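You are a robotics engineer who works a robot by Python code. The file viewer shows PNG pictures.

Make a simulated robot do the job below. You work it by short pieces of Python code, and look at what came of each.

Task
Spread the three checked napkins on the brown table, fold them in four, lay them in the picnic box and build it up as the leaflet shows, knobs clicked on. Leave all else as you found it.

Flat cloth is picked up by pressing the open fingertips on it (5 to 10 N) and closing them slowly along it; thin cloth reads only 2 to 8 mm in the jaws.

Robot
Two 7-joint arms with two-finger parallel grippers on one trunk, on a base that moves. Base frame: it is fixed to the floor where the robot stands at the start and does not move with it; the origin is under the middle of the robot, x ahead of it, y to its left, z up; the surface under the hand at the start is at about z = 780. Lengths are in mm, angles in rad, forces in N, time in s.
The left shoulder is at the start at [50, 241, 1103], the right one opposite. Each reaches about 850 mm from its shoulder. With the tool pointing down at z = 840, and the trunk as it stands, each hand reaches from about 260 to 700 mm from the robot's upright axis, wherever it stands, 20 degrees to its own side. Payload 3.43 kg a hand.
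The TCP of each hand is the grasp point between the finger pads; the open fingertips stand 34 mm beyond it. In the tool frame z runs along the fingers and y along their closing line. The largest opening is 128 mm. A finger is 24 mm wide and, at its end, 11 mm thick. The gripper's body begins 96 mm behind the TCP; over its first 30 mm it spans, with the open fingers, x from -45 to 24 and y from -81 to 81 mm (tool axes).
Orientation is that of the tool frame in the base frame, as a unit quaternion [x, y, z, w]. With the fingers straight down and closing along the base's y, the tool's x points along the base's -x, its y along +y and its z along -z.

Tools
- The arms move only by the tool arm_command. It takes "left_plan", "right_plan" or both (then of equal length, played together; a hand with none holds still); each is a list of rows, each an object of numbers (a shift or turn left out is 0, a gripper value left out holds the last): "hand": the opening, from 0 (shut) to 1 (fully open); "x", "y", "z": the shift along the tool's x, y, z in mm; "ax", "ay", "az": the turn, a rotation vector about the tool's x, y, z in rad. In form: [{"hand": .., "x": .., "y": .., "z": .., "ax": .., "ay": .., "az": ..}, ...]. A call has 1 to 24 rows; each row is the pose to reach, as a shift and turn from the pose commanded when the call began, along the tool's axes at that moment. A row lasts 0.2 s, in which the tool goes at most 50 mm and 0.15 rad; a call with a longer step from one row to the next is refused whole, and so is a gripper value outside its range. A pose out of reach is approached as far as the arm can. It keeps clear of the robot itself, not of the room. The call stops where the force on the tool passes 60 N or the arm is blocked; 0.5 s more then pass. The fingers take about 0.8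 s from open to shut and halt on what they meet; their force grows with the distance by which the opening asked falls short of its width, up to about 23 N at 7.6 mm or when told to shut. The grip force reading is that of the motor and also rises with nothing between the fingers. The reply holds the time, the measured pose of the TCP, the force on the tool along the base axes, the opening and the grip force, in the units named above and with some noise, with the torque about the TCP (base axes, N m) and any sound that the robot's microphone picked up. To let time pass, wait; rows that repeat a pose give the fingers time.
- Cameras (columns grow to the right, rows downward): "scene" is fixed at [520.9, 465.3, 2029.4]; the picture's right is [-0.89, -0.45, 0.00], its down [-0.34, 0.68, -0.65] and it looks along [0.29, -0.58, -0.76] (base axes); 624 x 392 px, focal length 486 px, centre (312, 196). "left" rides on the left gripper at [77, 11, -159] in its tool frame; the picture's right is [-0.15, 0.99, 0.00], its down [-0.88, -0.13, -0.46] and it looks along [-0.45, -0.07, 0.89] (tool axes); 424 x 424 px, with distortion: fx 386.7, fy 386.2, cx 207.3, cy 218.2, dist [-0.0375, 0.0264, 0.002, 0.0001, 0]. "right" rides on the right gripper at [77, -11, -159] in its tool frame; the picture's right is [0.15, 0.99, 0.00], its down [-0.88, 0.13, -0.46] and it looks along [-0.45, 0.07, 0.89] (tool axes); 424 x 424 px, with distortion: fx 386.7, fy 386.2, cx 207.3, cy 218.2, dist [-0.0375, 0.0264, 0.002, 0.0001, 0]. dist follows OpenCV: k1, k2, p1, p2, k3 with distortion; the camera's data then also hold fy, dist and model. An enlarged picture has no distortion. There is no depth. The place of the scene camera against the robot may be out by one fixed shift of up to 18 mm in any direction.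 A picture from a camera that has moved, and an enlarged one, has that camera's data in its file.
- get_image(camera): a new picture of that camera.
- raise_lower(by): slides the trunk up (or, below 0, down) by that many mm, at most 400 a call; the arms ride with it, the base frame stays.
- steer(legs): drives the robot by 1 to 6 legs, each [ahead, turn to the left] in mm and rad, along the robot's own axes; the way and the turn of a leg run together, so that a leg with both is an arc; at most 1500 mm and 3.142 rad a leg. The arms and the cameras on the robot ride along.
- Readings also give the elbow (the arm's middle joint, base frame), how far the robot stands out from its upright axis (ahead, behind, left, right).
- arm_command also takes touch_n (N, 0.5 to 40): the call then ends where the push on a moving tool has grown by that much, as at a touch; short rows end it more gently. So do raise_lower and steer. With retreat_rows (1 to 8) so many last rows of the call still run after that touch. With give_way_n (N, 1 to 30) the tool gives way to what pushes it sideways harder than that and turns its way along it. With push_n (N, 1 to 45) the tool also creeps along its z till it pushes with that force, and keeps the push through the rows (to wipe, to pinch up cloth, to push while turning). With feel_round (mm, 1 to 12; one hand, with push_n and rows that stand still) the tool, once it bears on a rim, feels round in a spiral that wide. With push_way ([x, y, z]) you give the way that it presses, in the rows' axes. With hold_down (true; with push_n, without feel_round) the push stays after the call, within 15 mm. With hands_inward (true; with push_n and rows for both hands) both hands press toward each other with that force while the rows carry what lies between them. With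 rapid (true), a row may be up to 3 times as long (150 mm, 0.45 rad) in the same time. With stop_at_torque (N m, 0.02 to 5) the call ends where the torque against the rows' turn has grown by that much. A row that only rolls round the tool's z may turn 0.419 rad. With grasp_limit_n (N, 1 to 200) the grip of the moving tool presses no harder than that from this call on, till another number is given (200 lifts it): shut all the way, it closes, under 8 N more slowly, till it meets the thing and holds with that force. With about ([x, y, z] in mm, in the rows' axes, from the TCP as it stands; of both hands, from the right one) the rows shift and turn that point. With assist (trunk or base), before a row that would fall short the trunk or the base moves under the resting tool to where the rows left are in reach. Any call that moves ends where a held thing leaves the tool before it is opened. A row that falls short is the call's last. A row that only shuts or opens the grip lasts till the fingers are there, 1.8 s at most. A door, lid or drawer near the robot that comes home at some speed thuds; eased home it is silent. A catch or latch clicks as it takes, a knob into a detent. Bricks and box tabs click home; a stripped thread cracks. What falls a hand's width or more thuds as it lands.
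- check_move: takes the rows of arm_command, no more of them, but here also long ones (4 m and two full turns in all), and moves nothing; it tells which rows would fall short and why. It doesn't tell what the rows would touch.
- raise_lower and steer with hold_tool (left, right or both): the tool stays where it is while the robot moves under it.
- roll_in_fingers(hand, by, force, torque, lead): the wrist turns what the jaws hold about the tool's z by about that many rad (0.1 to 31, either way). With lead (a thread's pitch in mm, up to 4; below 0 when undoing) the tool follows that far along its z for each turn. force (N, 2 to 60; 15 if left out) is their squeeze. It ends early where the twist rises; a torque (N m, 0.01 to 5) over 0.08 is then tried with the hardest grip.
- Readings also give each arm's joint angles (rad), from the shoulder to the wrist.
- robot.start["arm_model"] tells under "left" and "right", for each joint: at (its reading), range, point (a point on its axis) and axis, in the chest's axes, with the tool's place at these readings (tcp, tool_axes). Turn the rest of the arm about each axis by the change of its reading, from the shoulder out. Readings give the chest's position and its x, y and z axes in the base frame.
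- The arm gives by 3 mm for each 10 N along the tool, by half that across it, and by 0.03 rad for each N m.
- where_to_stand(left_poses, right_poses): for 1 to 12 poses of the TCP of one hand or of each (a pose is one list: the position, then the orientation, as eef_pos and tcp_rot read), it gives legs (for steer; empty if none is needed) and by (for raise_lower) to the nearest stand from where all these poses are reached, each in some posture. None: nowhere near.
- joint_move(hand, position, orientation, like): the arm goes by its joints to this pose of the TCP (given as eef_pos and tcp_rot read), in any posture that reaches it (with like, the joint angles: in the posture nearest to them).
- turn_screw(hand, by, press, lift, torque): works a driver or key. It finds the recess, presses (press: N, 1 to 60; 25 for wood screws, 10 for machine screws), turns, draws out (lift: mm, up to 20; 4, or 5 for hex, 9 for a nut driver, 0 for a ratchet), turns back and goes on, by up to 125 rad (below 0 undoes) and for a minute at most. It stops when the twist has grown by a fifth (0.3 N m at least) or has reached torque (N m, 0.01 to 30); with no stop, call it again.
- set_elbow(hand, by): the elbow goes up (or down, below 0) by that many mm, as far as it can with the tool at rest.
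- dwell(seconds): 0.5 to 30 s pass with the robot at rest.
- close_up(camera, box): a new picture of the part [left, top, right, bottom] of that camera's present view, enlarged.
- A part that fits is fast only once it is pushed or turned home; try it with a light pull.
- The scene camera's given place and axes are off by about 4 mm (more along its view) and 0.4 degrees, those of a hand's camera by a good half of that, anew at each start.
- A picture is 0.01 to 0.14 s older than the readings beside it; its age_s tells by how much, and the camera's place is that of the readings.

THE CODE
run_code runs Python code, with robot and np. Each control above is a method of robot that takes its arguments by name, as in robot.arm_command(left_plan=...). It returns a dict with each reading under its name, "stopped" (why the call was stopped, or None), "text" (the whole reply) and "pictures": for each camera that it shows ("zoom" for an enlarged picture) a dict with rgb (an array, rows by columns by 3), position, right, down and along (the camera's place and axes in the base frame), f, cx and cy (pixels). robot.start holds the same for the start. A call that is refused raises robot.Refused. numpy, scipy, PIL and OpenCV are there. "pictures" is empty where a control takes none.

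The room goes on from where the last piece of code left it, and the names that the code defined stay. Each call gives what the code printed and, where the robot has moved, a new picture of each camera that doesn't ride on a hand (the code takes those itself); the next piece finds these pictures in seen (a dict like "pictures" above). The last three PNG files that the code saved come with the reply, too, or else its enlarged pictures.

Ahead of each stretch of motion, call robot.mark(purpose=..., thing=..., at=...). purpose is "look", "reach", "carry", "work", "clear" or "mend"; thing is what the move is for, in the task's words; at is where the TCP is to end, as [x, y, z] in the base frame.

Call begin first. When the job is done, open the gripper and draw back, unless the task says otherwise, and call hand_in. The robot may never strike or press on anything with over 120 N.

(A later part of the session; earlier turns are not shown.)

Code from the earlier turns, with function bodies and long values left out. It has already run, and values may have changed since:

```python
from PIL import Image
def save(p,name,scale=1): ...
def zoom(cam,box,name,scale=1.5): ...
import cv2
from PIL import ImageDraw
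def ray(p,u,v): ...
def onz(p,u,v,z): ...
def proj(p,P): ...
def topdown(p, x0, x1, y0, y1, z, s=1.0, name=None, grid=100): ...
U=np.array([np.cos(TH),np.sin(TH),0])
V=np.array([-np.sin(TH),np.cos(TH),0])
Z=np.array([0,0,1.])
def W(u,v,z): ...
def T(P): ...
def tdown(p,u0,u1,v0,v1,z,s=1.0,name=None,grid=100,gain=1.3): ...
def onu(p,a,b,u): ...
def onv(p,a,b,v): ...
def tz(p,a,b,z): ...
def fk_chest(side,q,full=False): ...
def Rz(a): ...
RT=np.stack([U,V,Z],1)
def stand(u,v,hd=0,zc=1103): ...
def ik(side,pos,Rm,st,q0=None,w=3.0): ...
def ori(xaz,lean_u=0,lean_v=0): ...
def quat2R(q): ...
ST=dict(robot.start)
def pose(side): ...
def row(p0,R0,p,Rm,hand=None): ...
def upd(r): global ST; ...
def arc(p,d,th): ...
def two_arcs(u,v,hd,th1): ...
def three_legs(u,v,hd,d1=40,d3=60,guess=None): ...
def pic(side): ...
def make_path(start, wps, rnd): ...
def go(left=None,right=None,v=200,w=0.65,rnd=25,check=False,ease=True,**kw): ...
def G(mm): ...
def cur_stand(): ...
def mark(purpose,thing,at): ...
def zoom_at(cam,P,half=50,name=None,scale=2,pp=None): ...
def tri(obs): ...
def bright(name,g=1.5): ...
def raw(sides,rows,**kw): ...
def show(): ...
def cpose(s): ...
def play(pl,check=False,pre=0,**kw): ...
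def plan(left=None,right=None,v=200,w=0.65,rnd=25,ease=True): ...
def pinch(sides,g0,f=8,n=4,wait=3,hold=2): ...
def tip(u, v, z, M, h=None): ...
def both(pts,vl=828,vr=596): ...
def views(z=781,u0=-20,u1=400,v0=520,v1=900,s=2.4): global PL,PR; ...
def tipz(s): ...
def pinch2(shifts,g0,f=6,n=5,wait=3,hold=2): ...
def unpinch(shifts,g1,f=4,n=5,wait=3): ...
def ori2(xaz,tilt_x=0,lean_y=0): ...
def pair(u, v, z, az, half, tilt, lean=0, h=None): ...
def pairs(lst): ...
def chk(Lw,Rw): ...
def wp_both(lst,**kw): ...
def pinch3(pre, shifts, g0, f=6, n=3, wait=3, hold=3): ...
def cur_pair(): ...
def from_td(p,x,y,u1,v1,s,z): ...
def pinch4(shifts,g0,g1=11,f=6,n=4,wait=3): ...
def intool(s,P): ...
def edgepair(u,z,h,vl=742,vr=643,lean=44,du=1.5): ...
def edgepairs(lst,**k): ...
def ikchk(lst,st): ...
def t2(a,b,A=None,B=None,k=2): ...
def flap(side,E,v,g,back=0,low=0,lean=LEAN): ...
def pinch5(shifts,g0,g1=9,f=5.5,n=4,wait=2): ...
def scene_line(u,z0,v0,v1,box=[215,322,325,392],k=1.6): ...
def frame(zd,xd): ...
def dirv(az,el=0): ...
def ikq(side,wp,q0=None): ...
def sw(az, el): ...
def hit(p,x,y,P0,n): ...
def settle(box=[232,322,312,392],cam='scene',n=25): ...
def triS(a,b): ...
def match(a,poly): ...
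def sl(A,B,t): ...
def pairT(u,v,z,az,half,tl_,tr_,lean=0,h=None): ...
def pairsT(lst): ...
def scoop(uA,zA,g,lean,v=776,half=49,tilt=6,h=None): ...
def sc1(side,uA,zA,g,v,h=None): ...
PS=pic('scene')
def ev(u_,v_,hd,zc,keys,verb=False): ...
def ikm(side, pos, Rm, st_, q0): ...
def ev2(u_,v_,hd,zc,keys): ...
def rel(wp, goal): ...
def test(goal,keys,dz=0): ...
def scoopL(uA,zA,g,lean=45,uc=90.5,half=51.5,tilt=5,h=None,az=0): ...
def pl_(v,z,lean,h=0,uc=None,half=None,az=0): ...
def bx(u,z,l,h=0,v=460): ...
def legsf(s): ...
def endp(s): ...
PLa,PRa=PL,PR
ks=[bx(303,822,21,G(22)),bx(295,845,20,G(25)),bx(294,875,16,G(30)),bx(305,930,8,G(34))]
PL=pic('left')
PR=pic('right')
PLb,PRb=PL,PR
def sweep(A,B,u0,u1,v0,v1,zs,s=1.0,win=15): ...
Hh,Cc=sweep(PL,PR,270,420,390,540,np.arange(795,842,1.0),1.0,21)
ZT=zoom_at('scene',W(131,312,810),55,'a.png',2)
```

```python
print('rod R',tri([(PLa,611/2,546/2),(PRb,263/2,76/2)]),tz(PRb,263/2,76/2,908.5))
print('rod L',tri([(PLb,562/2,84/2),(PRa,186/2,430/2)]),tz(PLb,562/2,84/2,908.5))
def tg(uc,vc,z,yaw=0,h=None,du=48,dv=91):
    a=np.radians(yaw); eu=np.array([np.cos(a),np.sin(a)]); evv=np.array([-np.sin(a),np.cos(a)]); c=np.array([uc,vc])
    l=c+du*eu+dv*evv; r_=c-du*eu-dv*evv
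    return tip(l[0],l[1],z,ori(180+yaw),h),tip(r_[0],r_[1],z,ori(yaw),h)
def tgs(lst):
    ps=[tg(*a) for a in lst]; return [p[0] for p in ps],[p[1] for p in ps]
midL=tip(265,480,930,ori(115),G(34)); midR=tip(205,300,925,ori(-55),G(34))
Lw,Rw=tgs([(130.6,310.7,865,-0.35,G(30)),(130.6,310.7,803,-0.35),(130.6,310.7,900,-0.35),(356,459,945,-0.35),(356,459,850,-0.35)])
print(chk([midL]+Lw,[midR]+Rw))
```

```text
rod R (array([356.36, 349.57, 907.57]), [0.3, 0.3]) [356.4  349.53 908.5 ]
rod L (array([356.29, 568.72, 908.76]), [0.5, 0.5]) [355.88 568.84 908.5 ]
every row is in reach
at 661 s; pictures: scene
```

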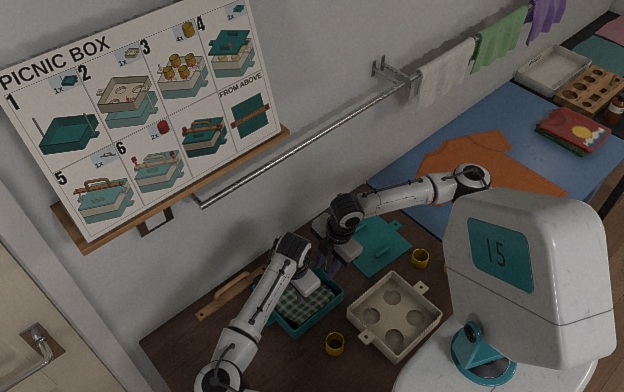

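```python
mark('reach','tray',Lw[1][0])
r=go([midL,Lw[0]],[midR,Rw[0]],v=220,w=0.7); show()
PL=pic('left'); PR=pic('right'); save(PL,'a.png',2); save(PR,'b.png',2)
```

```text
left T [179.3 401.6 899.4] x [-1.  0.  0.] z [-0.  0. -1.] gap 29.2 grip 0.1 F [-0.3 -2.1  0.5] q [ 1.35 -0.02 -1.52  1.53  1.35 -1.62  1.52]
right T [ 80.8 221.2 899.2] x [ 1.   -0.01  0.  ] z [ 0.   -0.01 -1.  ] gap 30.0 grip 0.1 F [-0.2 -0.6 -0.3] q [ 1.4   1.28 -1.65  2.48  1.34 -1.46 -1.91]
robot [-200.  479.] hd 0.9 chest z 1192.4 t 664.7 stopped None
at 665 s; pictures: scene, a.png, b.png
```

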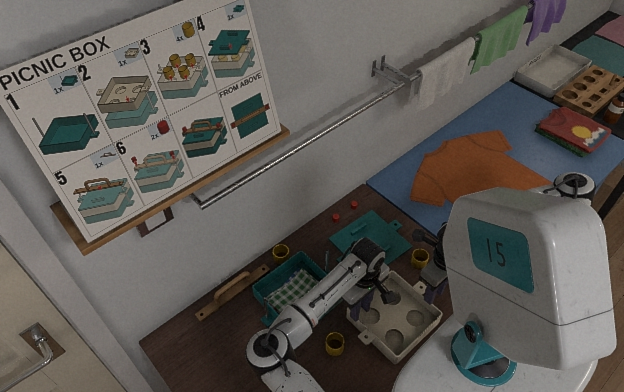

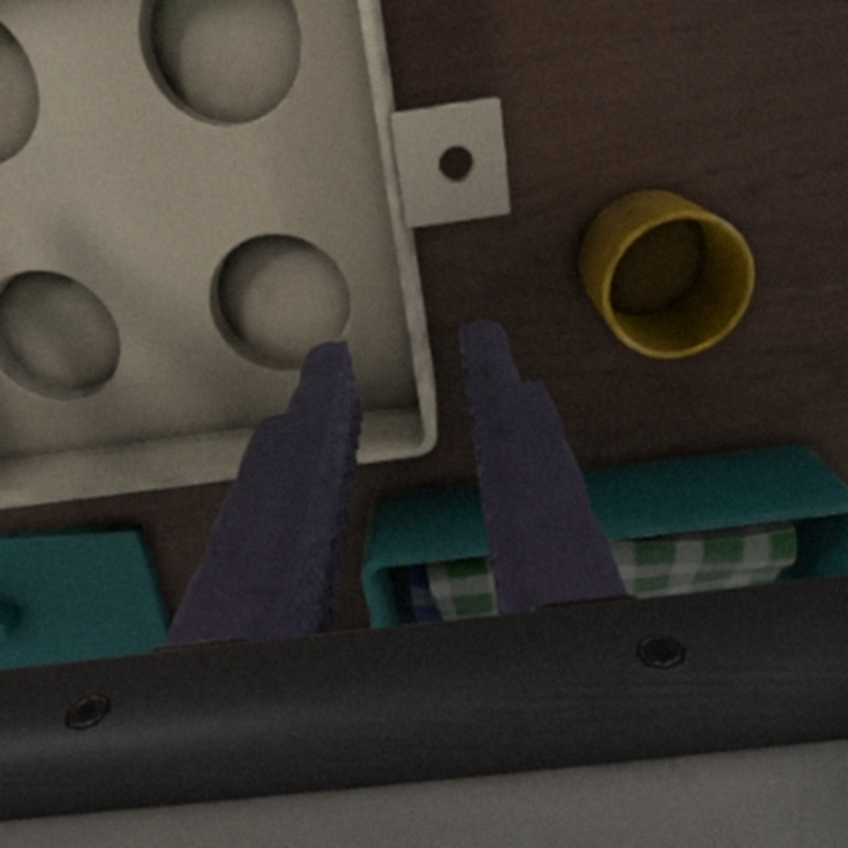

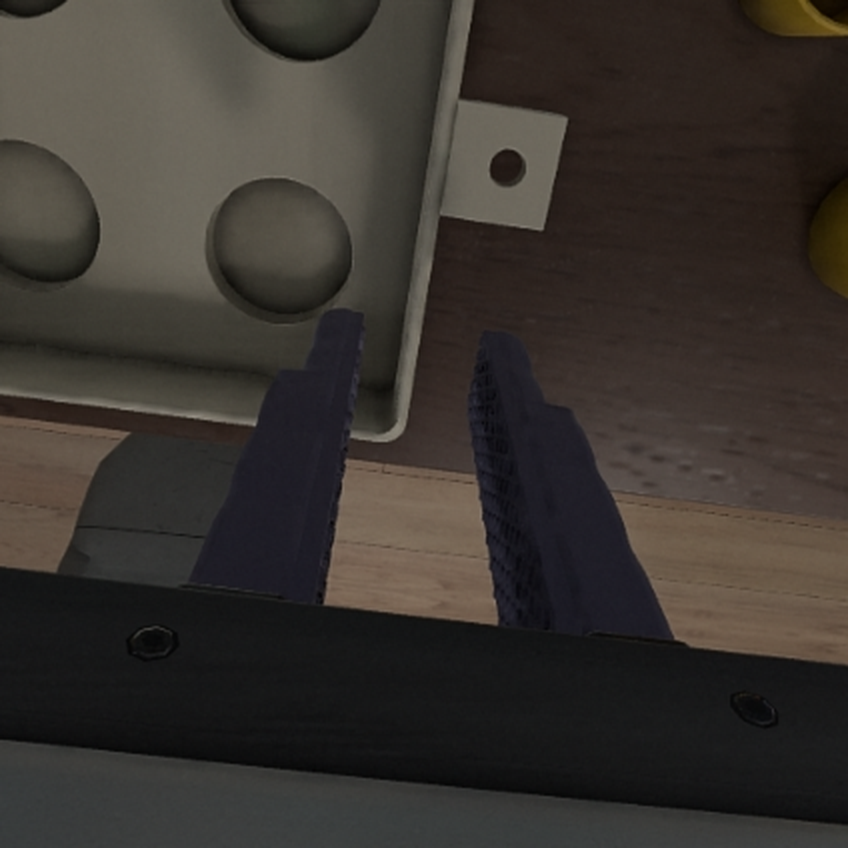

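```python
def hole(cam,P,z,half=25,name=None,dark=True,R=7):
    # centre of a dark round hole near table point P, on plane z
    zp=zoom_at(cam,W(P[0],P[1],z),half); s=10
    im=np.asarray(tdown(zp,P[0]-20,P[0]+20,P[1]-20,P[1]+20,z,s,None,0,1.0)).astype(np.float32); g=cv2.GaussianBlur(im.sum(2),(0,0),1.5)
    gy,gx=np.gradient(g); best=(-1,)
    th=np.linspace(0,2*np.pi,72,endpoint=False); c,s_=np.cos(th),np.sin(th)
    from scipy.ndimage import map_coordinates
    def sc(x,y,r):
        X=x+r*c;Y=y+r*s_; d=map_coordinates(gx,[Y,X],order=1)*c+map_coordinates(gy,[Y,X],order=1)*s_
        return np.mean(np.sqrt(np.abs(d))*np.sign(d if dark else -d))
    for x in range(140,261,4):
        for y in range(140,261,4):
            for r_ in range(int(R*10*0.6),int(R*10*0.9)+1,3):
                v_=sc(x,y,r_)
                if v_>best[0]: best=(v_,x,y,r_)
    from scipy.optimize import minimize
    o=minimize(lambda a:-sc(*a),best[1:],method='Nelder-Mead').x
    if name:
        I=Image.fromarray(np.clip(im*1.6,0,255).astype(np.uint8)); d=ImageDraw.Draw(I); d.ellipse([o[0]-o[2],o[1]-o[2],o[0]+o[2],o[1]+o[2]],outline=(255,0,0)); I.save(name)
    return np.array([P[0]+20-o[1]/s,P[1]+20-o[0]/s,z]),o[2]/s
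hL=hole('left',(131.3,421),828.8,name='a.png'); hR=hole('right',(130,200.7),828.8,name='b.png'); print(hL,hR)
print('tri L',tri([(PL,*proj(PL,W(*hL[0]))),(PRa,386,128)]))
for x,y in [(358,2),(381,2),(411,330),(428,330)]: print('wall L',tz(PL,x/2,y/2,829).round(1))
for x,y in [(458,2),(475,2),(400,400),(411,400)]: print('wall R',tz(PR,x/2,y/2,829).round(1))
print('recess',tri([(PL,280/2,302/2),(PRa,745/2,52/2)]))
print('cupA',tri([(PL,679/2,286/2),(PRa,613/2,346/2)]),[tz(PL,x/2,y/2,824.4).round(1) for x,y in [(603,280),(755,280)]])
```

```text
(array([134.82, 420.92, 828.8 ]), np.float64(5.098422736293349)) (array([129.59, 200.35, 828.8 ]), np.float64(5.209769524866574))
tri L (array([132.77, 419.64, 838.23]), [1.2, 1.2])
wall L [ 90.2 400.6 829. ]
wall L [ 91.1 406.6 829. ]
wall L [181.9 400.6 829. ]
wall L [182.7 405.8 829. ]
wall R [169. 221. 829.]
wall R [169.7 216.6 829. ]
wall R [ 53.6 221.4 829. ]
wall R [ 54.  217.8 829. ]
recess (array([174.  , 354.  , 798.19]), [1.9, 1.9])
cupA (array([178.31, 482.06, 834.04]), [0.1, 0.1]) [array([176.2, 461.7, 824.4]), array([183.1, 508.7, 824.4])]
at 665 s; pictures: a.png, b.png
```

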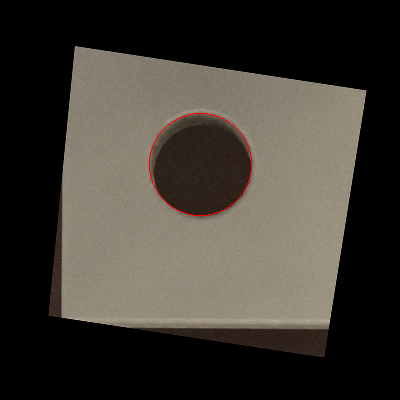

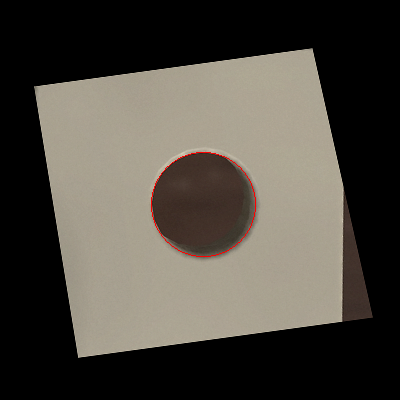

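```python
mark('reach','tray',Lw[1][0])
Lw,Rw=tgs([(131,310.6,835,-0.35,G(26)),(131,310.6,804,-0.35,G(20))])
r=go(Lw,Rw,v=[120,70],rnd=5)
r=raw(['left','right'],[{'hand':0.0}]); show()
PL=pic('left'); PR=pic('right'); save(PL,'a.png',2); save(PR,'b.png',2)
for i in range(3):
    p_=pic('left'); print(T(p_['position']).round(2),(RT.T@np.array(p_['along'])).round(4))
```

```text
left T [178.7 401.6 837.4] x [-1.    0.01 -0.  ] z [ 0.  0. -1.] gap 3.6 grip 22.9 F [ 0.1 -0.9 -0.1] q [ 1.25 -0.02 -1.6   1.48  1.25 -1.52  1.49]
right T [ 83.  219.4 837.8] x [ 1.   -0.01 -0.  ] z [-0.  0. -1.] gap 3.7 grip 23.0 F [-1.2  0.4 -0.2] q [ 1.29  1.24 -1.78  2.38  1.16 -1.32 -1.91]
robot [-200.  479.] hd 0.9 chest z 1192.8 t 666.8 stopped None
[102.11 413.46 996.9 ] [ 0.45 -0.07 -0.89]
[102.11 413.46 996.9 ] [ 0.45 -0.07 -0.89]
[102.11 413.46 996.9 ] [ 0.45 -0.07 -0.89]
at 667 s; pictures: scene, a.png, b.png
```

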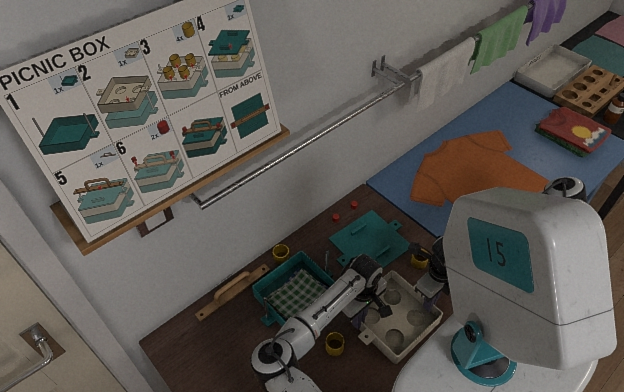

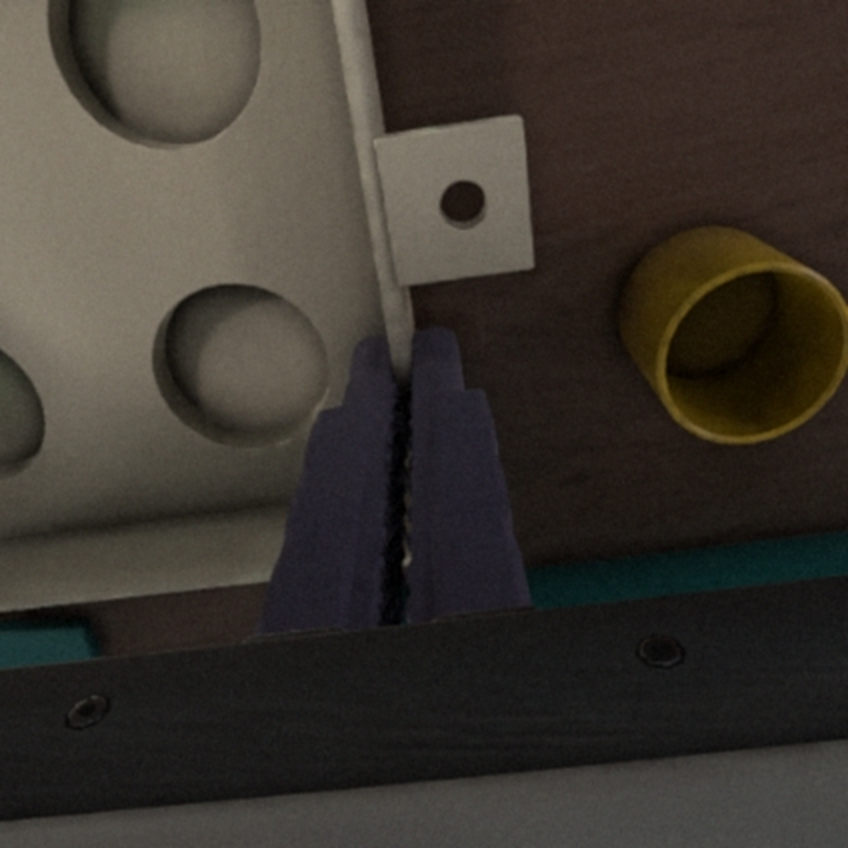

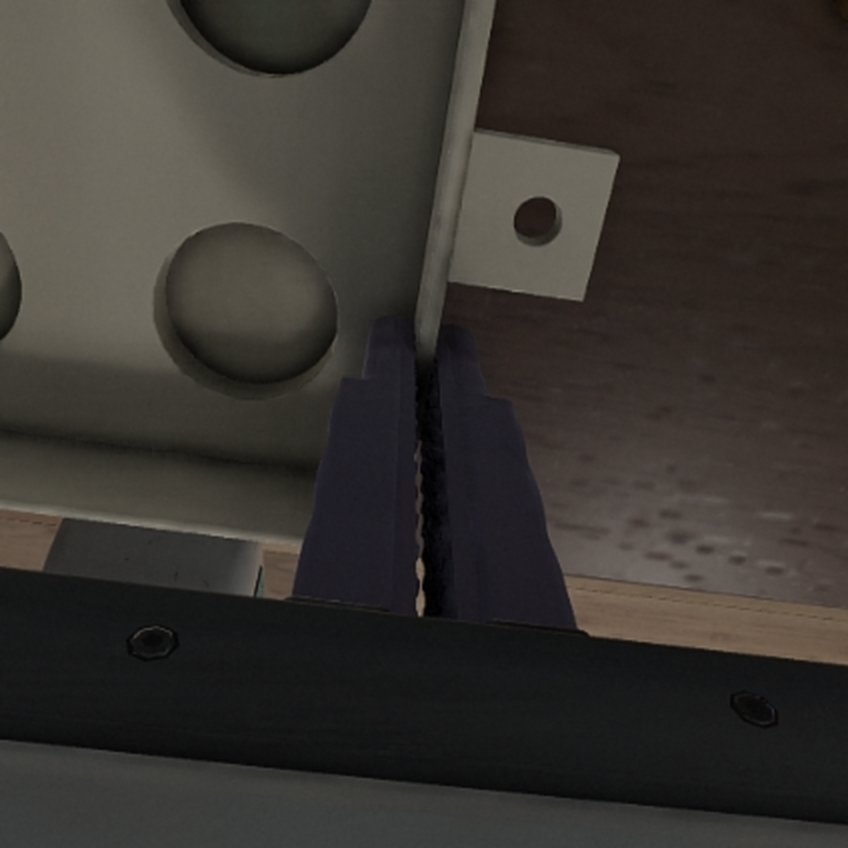

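```python
h0L=hole('left',(133,421),828.8)[0]; h0R=hole('right',(130,200.7),828.8)[0]; print(h0L,h0R)
def hold():
    global HP; HP={s:cpose(s) for s in('left','right')}
def rigid(lst,c,sides=('left','right')):
    out={s:[] for s in sides}
    for it in lst:
        du,dv,dz=it[:3]; yaw=it[3] if len(it)>3 else 0; h=it[4] if len(it)>4 else None
        Ry=Rz(np.radians(yaw)); C=W(c[0],c[1],0)
        for s in sides:
            p,Rm=HP[s]; out[s].append((C+Ry@(p-C)+du*U+dv*V+dz*Z,Ry@Rm,h))
    return out.get('left'),out.get('right')
hold(); C0=(131,310.6)
path=[(6,4,45),(60,45,125),(150,100,142),(225.3,148.5,138,0.3),(225.3,148.5,100,0.3)]
Lw,Rw=rigid(path,C0); print(chk(Lw,Rw))
mark('carry','tray',Lw[-1][0])
r=go(Lw,Rw,v=[110,170,190,170,90],rnd=15); show()
PL=pic('left'); PR=pic('right'); save(PL,'a.png',2); save(PR,'b.png',2)
```

```text
[134.34 419.31 828.8 ] [129.03 198.99 828.8 ]
every row is in reach
left T [404.8 550.4 937.1] x [-1.    0.01  0.  ] z [-0. -0. -1.] gap 3.6 grip 22.7 F [-3.  -3.4  0. ] q [ 1.48  0.02 -1.4   0.69  1.39 -1.6   0.62]
right T [308.  369.5 939. ] x [ 1.   -0.01 -0.01] z [-0.01 -0.   -1.  ] gap 3.7 grip 22.7 F [ 3.5  0.7 -3.8] q [ 1.54  0.46 -1.58  1.48  1.55 -1.55 -2.1 ]
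robot [-200.  479.] hd 0.9 chest z 1193.1 t 670.1 stopped None
at 670 s; pictures: scene, a.png, b.png
```

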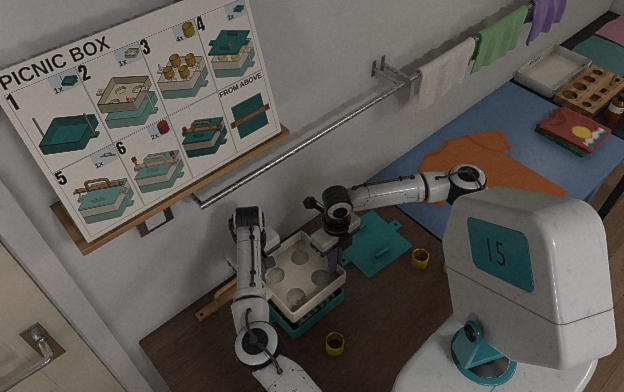

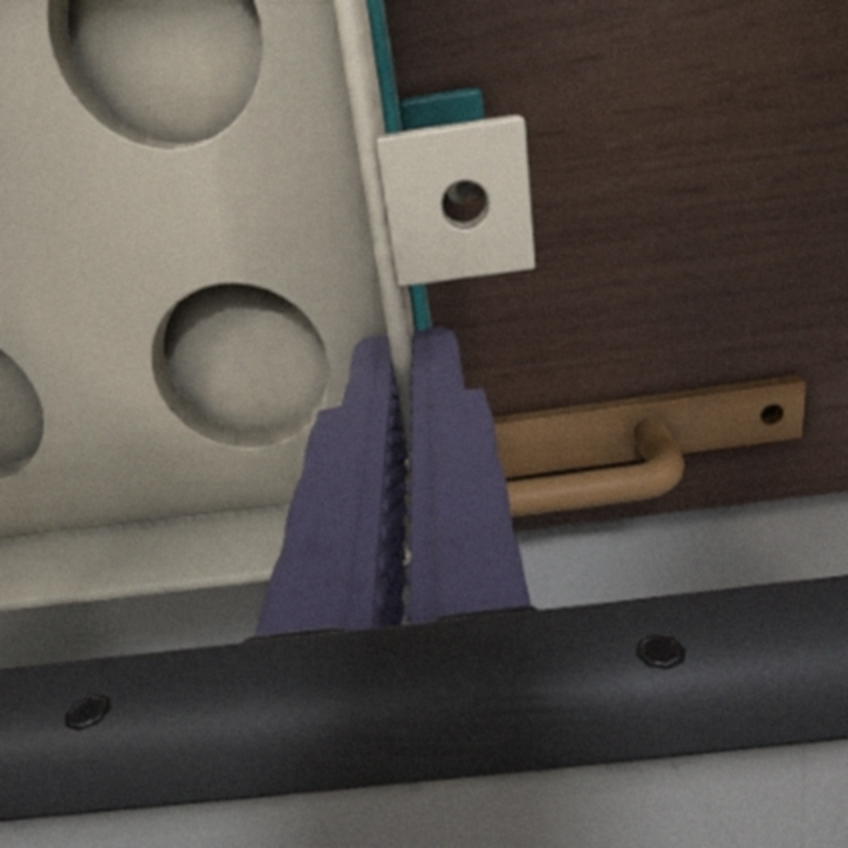

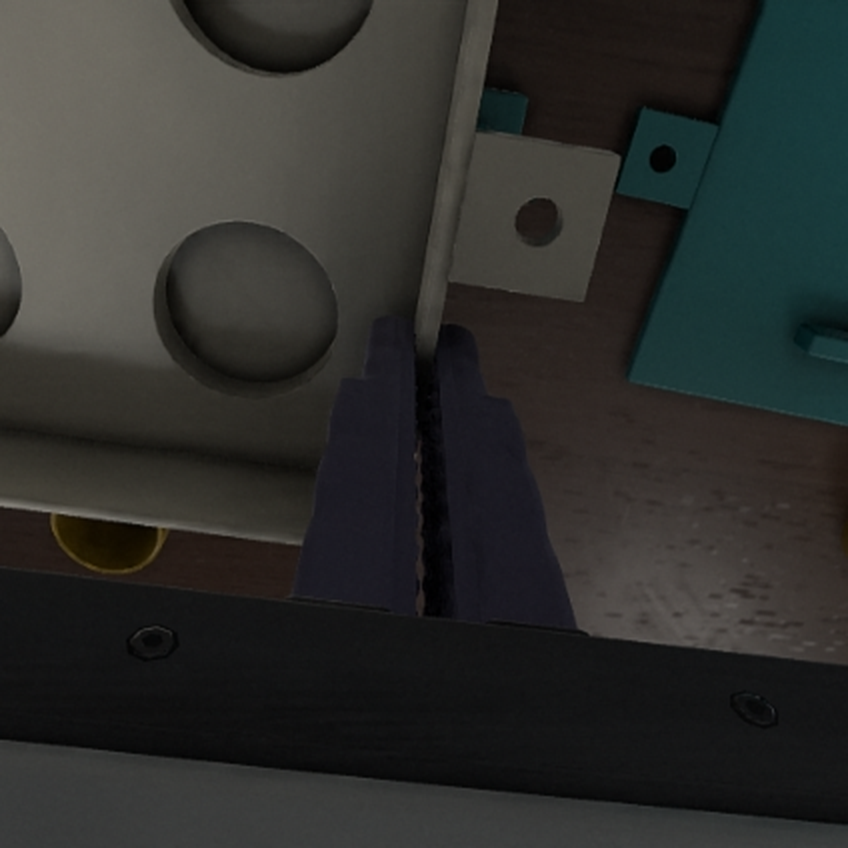

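```python
ZL=zoom('left',[197,67,267,137],'a.png',2); bright('a.png',1.8); ZR=zoom('right',[234,76,304,146],'b.png',2); bright('b.png',3.0)
hL=hole('left',(359.5,568),928.6)[0]; hR=hole('right',(355,348),929.8)[0]; print(hL,hR)
print('pred rod L px',proj(ZL,W(356.5,568.8,908.5))*2,'R',proj(ZR,W(356.4,349.5,908.5))*2)
print('hole axis at rod top L',proj(ZL,W(hL[0],hL[1],908.5))*2,'R',proj(ZR,W(hR[0],hR[1],908.5))*2)
```

```text
[360.31 568.51 928.6 ] [353.76 348.47 929.8 ]
pred rod L px [395.16 233.18] R [337.24 238.67]
hole axis at rod top L [400.54 334.5 ] R [349.49 309.89]
at 670 s; pictures: a.png, b.png
```

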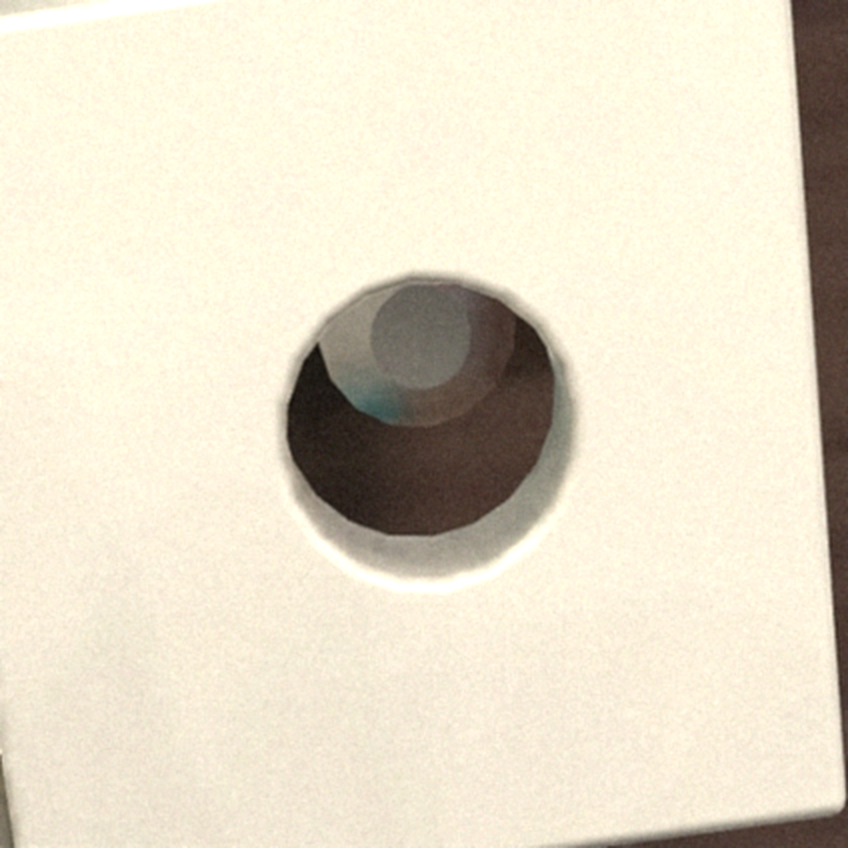

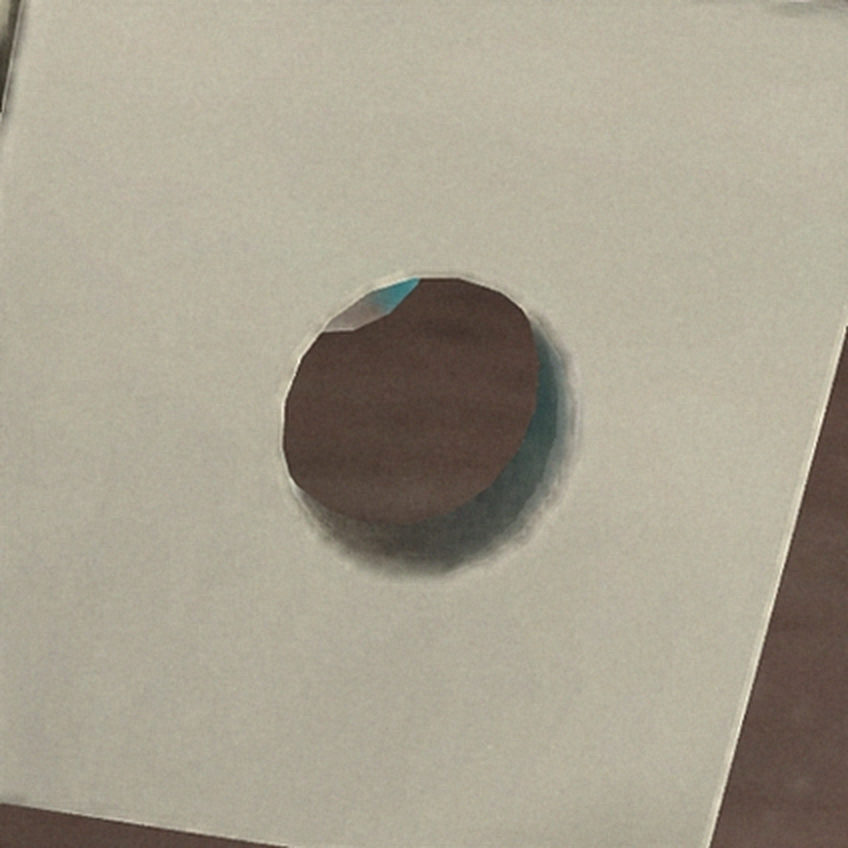

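```python
hold(); C1=(356.4,459.2)
Lw,Rw=rigid([(1.25,0.7,-11,0.65)],C1)
mark('carry','tray',Lw[-1][0]-Z*42)
r=go(Lw,Rw,v=40); show()
ZL=zoom('left',[197,67,267,137],'a.png',2); bright('a.png',1.6); ZR=zoom('right',[234,76,304,146],'b.png',2); bright('b.png',3.0)
zl=ST['left_eef_pos'][2]-8.6; zr=ST['right_eef_pos'][2]-9
hL=hole('left',(360,569),zl)[0]; hR=hole('right',(356,349),zr)[0]; print(hL,hR)
print('hole axis at rod top L',proj(ZL,W(hL[0],hL[1],908.5))*2,'R',proj(ZR,W(hR[0],hR[1],908.5))*2)
```

```text
left T [405.3 551.6 925.9] x [-1. -0.  0.] z [-0. -0. -1.] gap 3.6 grip 22.8 F [-3.2 -4.3  1.2] q [ 1.46  0.02 -1.4   0.68  1.38 -1.58  0.63]
right T [310.8 369.4 927.9] x [ 1.    0.   -0.01] z [-0.01 -0.   -1.  ] gap 3.7 grip 22.7 F [ 3.   1.3 -3.1] q [ 1.52  0.45 -1.59  1.46  1.53 -1.53 -2.12]
robot [-200.  479.] hd 0.9 chest z 1193.1 t 671.1 stopped None
[360.67 569.25 917.3 ] [356.81 349.05 918.9 ]
hole axis at rod top L [415.68 385.28] R [388.1  366.16]
at 671 s; pictures: scene, a.png, b.png
```

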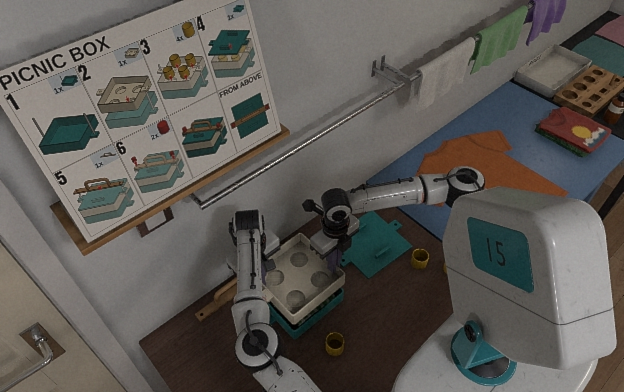

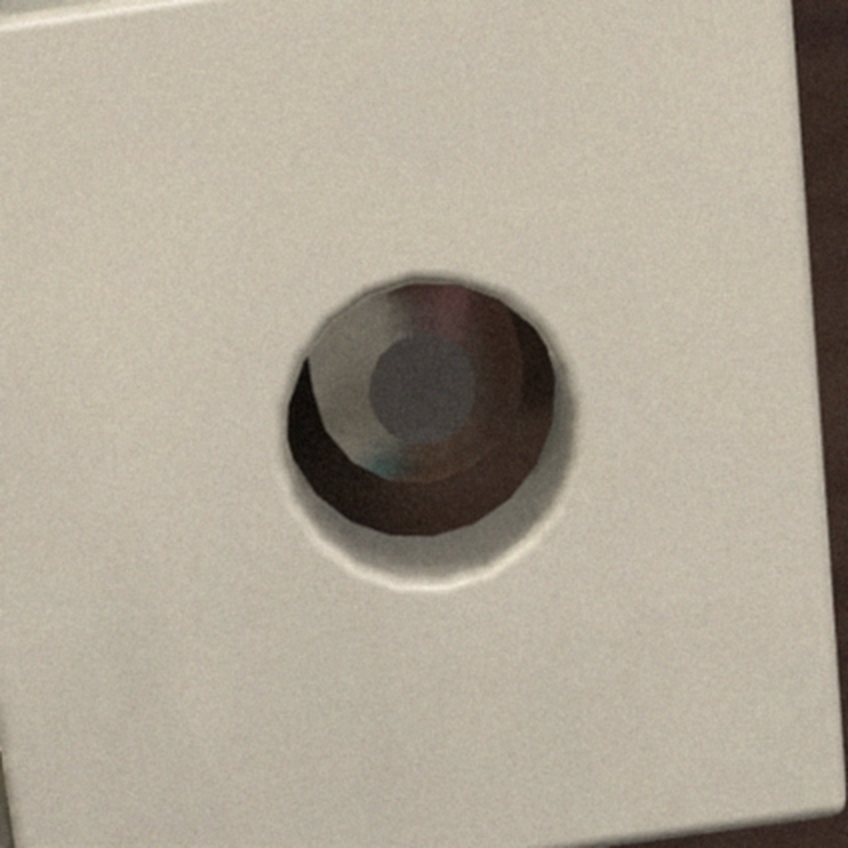

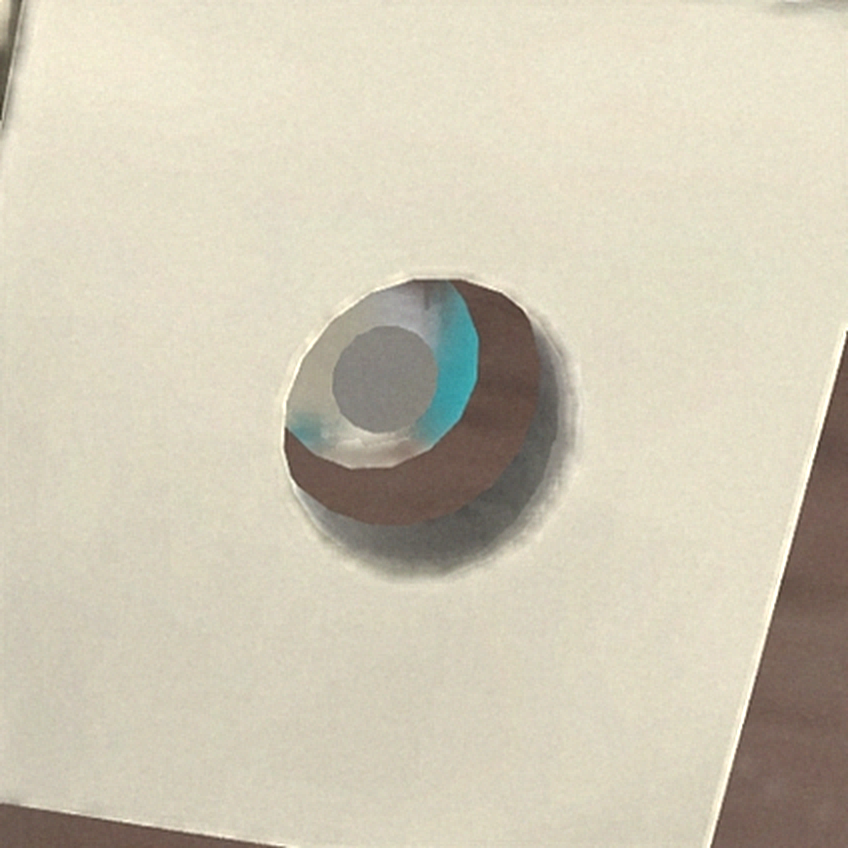

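```python
rows=[{'z':z_} for z_ in (4,9,14,19,24,29,34,38,42,45,48)]
r=raw(['left','right'],rows,touch_n=7); show()
PL=pic('left'); PR=pic('right'); save(PL,'a.png',2); save(PR,'b.png',2)
zoom_at('scene',W(356,460,830),55,'c.png',2)
```

```text
STOPPED stopped in row 11 (left hand): the force on the tool changed by as much as was asked; the commanded pose now lies on the row's line, as far along as the tool got
left T [406.1 552.2 888.1] x [-1. -0. -0.] z [ 0. -0. -1.] gap 3.6 grip 23.2 F [-2.2 -2.3  1.2] q [ 1.4   0.   -1.41  0.63  1.34 -1.52  0.61]
right T [311.5 370.1 888.6] x [ 1.  0. -0.] z [-0. -0. -1.] gap 3.7 grip 22.5 F [ 1.7  0.8 -1.5] q [ 1.45  0.45 -1.61  1.44  1.48 -1.47 -2.13]
robot [-200.  479.] hd 0.9 chest z 1192.9 t 673.8 stopped stopped in row 11 (left hand): the force on the tool changed by as much as was asked; the commanded pose now lies on the row's line, as far along as the tool got
at 674 s; pictures: scene, a.png, b.png, c.png
```

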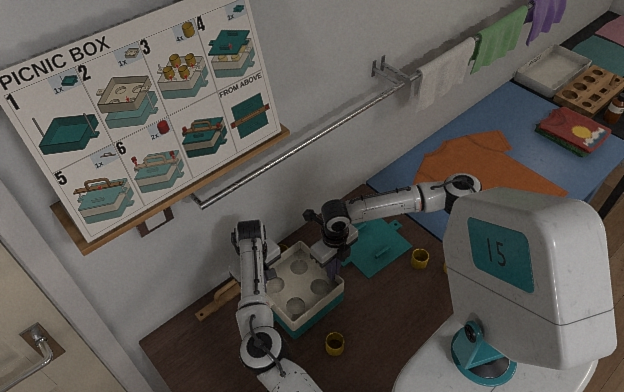

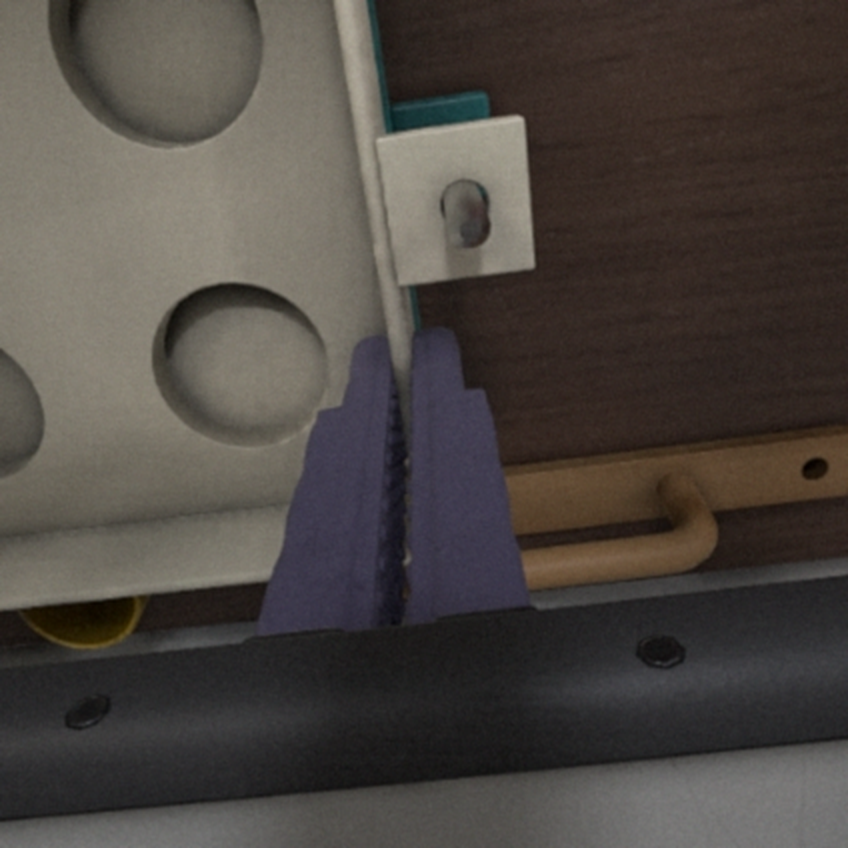

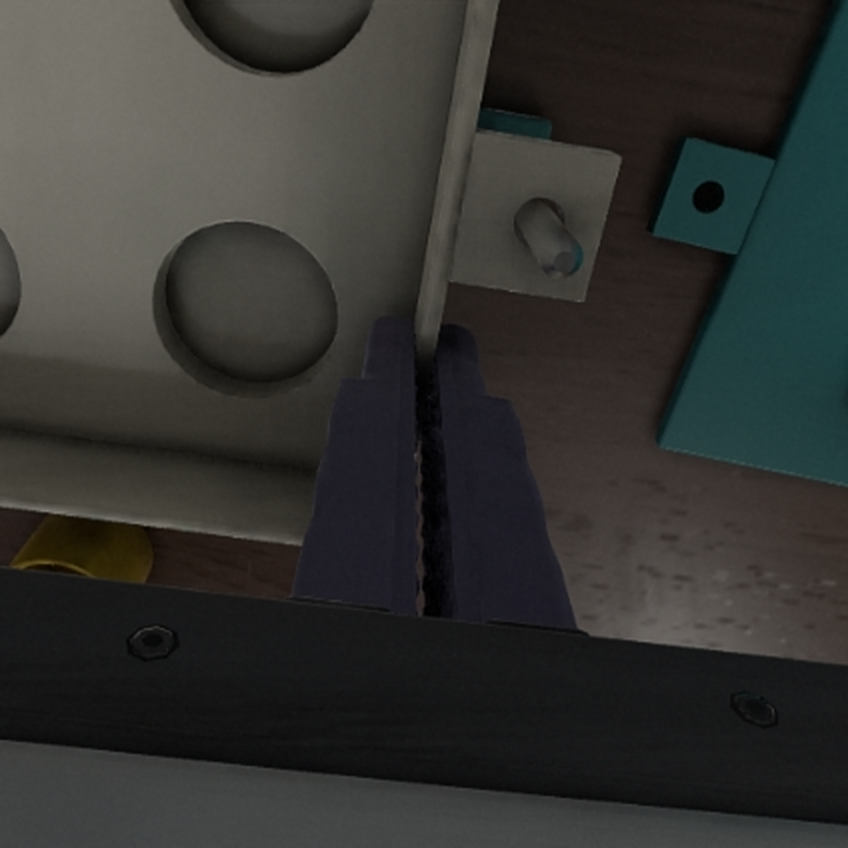

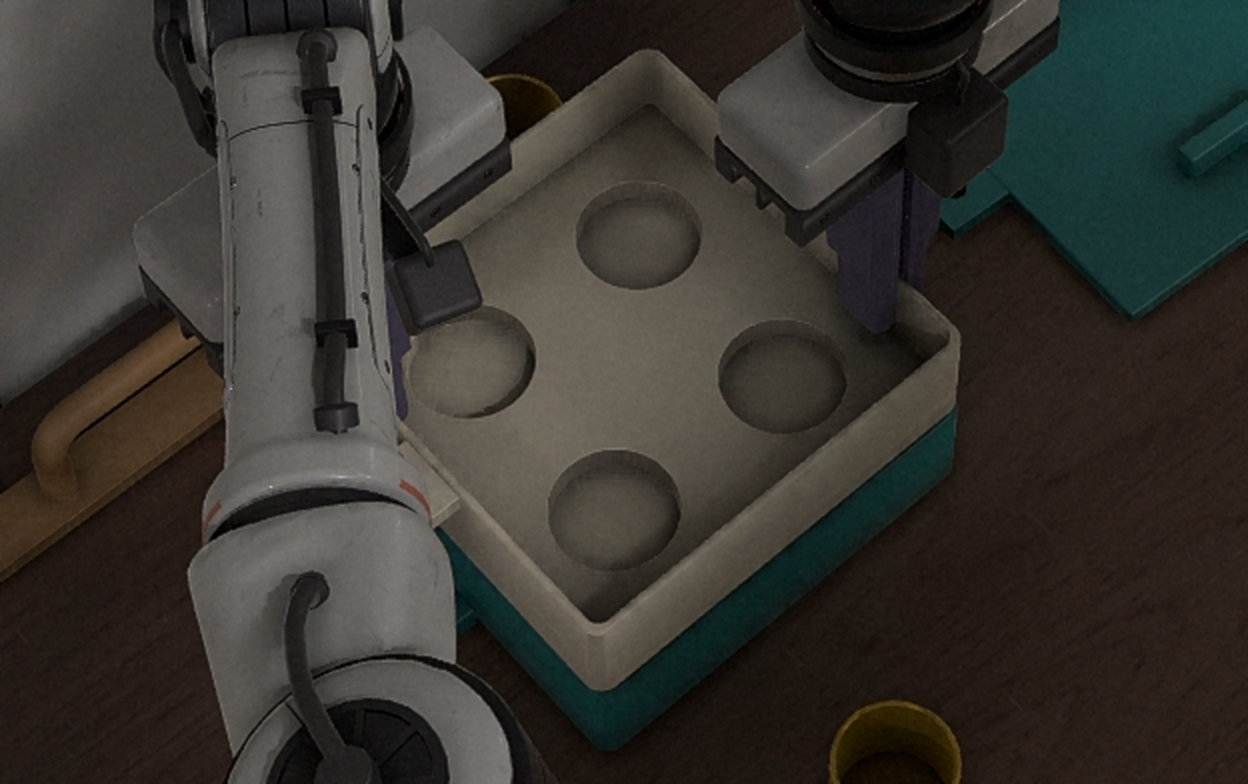

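```python
from scipy.ndimage import map_coordinates
from scipy.optimize import minimize
def circ(p,P,z,R,dR=2.0,span=8,s=5,name=None,sign=0,arc_=None,gain=1.6):
    # best circle (radius R+-dR) near P on plane z in picture p; sign: +1 brighter outside, -1 darker outside, 0 either
    h=R+span+6; im=np.asarray(tdown(p,P[0]-h,P[0]+h,P[1]-h,P[1]+h,z,s,None,0,1.0)).astype(np.float32)
    valid=cv2.erode((im.sum(2)>0).astype(np.uint8),np.ones((11,11),np.uint8)).astype(np.float32)
    g=cv2.GaussianBlur(np.log(im.sum(2)+20),(0,0),0.35*s); gy,gx=np.gradient(g); gx*=valid; gy*=valid
    th=np.linspace(0,2*np.pi,120,endpoint=False) if arc_ is None else np.radians(np.concatenate([np.arange(a,b,3.) for a,b in arc_]))
    c,s_=-np.sin(th),-np.cos(th)   # th: azimuth in the table frame
    def sc(x,y,r):
        X=x+r*c;Y=y+r*s_; d=map_coordinates(gx,[Y,X],order=1)*c+map_coordinates(gy,[Y,X],order=1)*s_
        return np.mean(np.sqrt(np.abs(d))*(1 if sign==0 else np.sign(d*sign)))
    best=(-1,)
    for x in np.arange(-span,span+.1,0.6):
        for y in np.arange(-span,span+.1,0.6):
            for r_ in np.arange(R-dR,R+dR+.1,0.5):
                v_=sc((h+x)*s,(h+y)*s,r_*s)
                if v_>best[0]: best=(v_,(h+x)*s,(h+y)*s,r_*s)
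    o=minimize(lambda a:-sc(a[0],a[1],np.clip(a[2],(R-dR)*s,(R+dR)*s)),best[1:],method='Nelder-Mead',options=dict(initial_simplex=np.array(best[1:])+np.r_[np.zeros((1,3)),np.eye(3)*1.5])).x
    o[2]=np.clip(o[2],(R-dR)*s,(R+dR)*s)
    I=Image.fromarray(np.clip(im*gain,0,255).astype(np.uint8)); d=ImageDraw.Draw(I); d.ellipse([o[0]-o[2],o[1]-o[2],o[0]+o[2],o[1]+o[2]],outline=(255,0,0))
    if name: I.save(name)
    circ.I=I
    return np.array([P[0]+h-o[1]/s,P[1]+h-o[0]/s,z]).round(2),round(o[2]/s,2)
def montage(ims,name):
    Wd=sum(i.width for i in ims); M_=Image.new('RGB',(Wd,max(i.height for i in ims))); x=0
    for i in ims: M_.paste(i,(x,0)); x+=i.width
    M_.save(name)
ims=[]
ZL=zoom('left',[0,0,212,230]); ZR=zoom('right',[0,0,212,220])
for nm,p_,P_ in [('L far-left',ZL,(403,504)),('L near-left',ZL,(317,504)),('R near-right',ZR,(313,417))]:
    print(nm,circ(p_,P_,847,25.3)); ims.append(circ.I)
montage(ims,'a.png')
ims=[]
for nm,P_ in [('A',(179,484)),('B',(492,408)),('C',(200,105)),('D',(121,51))]:
    ims.append(tdown(PS,P_[0]-45,P_[0]+45,P_[1]-45,P_[1]+45,824,3.3,None,10,1.6))
montage(ims,'b.png')
ZA=zoom_at('scene',W(179,484,805),20,'c.png',1); print(circ(ZA,(179,484),824,23.5,sign=-1))
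```

```text
Traceback (most recent call last):
  File "code220", line 30, in <module>
    ZL=zoom('left',[0,0,212,230]); ZR=zoom('right',[0,0,212,220])
TypeError: zoom() missing 1 required positional argument: 'name'
at 674 s; pictures: none, as the robot has not moved
```

```python
def zm(cam,box): return robot.close_up(camera=cam,box=[int(b) for b in box])['pictures']['zoom']
ims=[]
ZL=zm('left',[0,0,230,230]); ZR=zm('right',[0,0,220,220])
for nm,p_,P_ in [('L far-left',ZL,(403,504)),('L near-left',ZL,(317,504)),('R near-right',ZR,(313,417))]:
    print(nm,circ(p_,P_,847,25.3)); ims.append(circ.I)
montage(ims,'a.png')
ims=[]
for nm,P_ in [('A',(179,484)),('B',(492,408)),('C',(200,105)),('D',(121,51))]:
    ims.append(tdown(PS,P_[0]-45,P_[0]+45,P_[1]-45,P_[1]+45,824,3.3,None,10,1.6))
montage(ims,'b.png')
ZA=zoom_at('scene',W(179,484,805),20,'c.png',1); print(circ(ZA,(179,484),824,23.5,sign=-1))
```

```text
L far-left (array([403.05, 503.61, 847.  ]), np.float64(24.7))
L near-left (array([318.85, 504.35, 847.  ]), np.float64(24.68))
R near-right (array([315.9 , 416.71, 847.  ]), np.float64(24.96))
(array([178.93, 485.07, 824.  ]), np.float64(23.96))
at 674 s; pictures: a.png, b.png, c.png
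```

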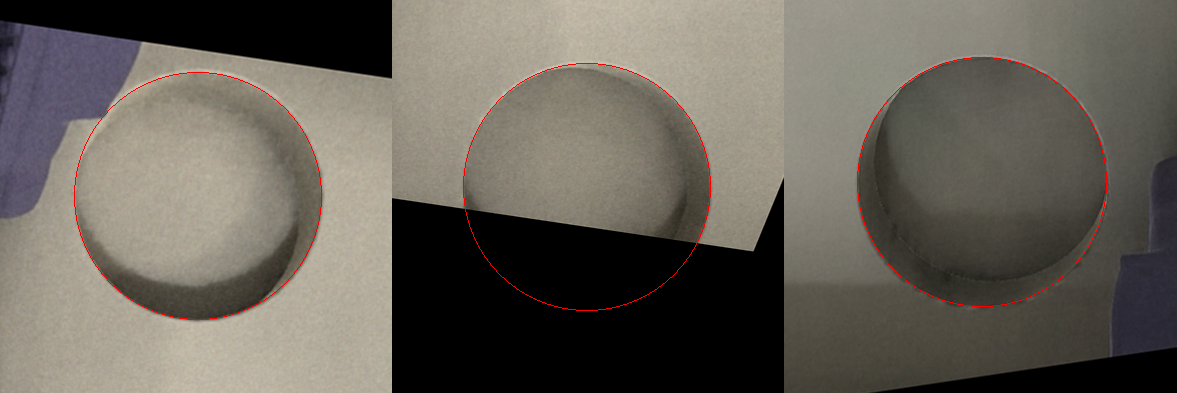

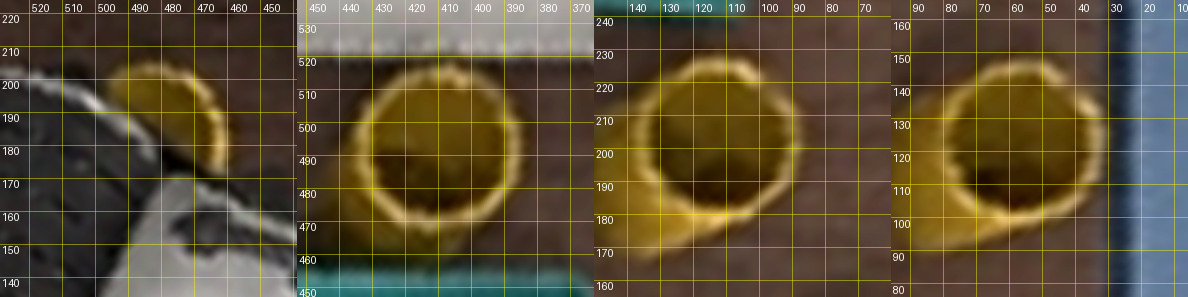

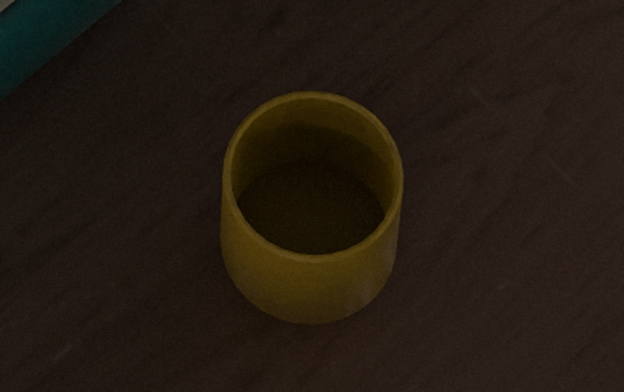

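```python
mark('clear','tray',W(406,552,960))
hold(); Lw,Rw=rigid([(0,0,1,0,G(18)),(0,0,66,0,G(24))],C1)
hA=tip(179,486,945,ori(180),G(68)); hC=tip(203,114,945,ori(-90),G(68))
Lw=Lw+[tip(330,520,945,ori(180),G(45)),hA]; Rw=Rw+[tip(270,270,945,ori(-32),G(45)),hC]
print(chk(Lw,Rw))
r=go(Lw[:2],Rw[:2],v=[10,140],rnd=3,pre=1)
mark('reach','cup',hA[0]-Z*140)
r=go(Lw[2:],Rw[2:],v=220,w=0.72)
r=upd(robot.raise_lower(by=-88)); show()
PL=pic('left'); PR=pic('right'); save(PL,'a.png',2); save(PR,'b.png',2)
zoom_at('scene',W(356,460,830),55,'c.png',2)
```

```text
every row is in reach
left T [179.  485.4 892.3] x [-1. -0. -0.] z [ 0. -0. -1.] gap 67.0 grip 0.0 F [ 0.5 -0.7  0. ] q [ 1.47  0.24 -1.39  1.8   1.51 -1.74  1.53]
right T [202.7 113.9 891.2] x [-0. -1.  0.] z [ 0. -0. -1.] gap 67.0 grip 0.1 F [-1.  -0.7 -0.5] q [ 1.6   1.31 -1.53  1.96  1.6  -1.63 -0.91]
robot [-200.  479.] hd 0.9 chest z 1104.8 t 680.6 stopped None
at 681 s; pictures: scene, a.png, b.png, c.png
```

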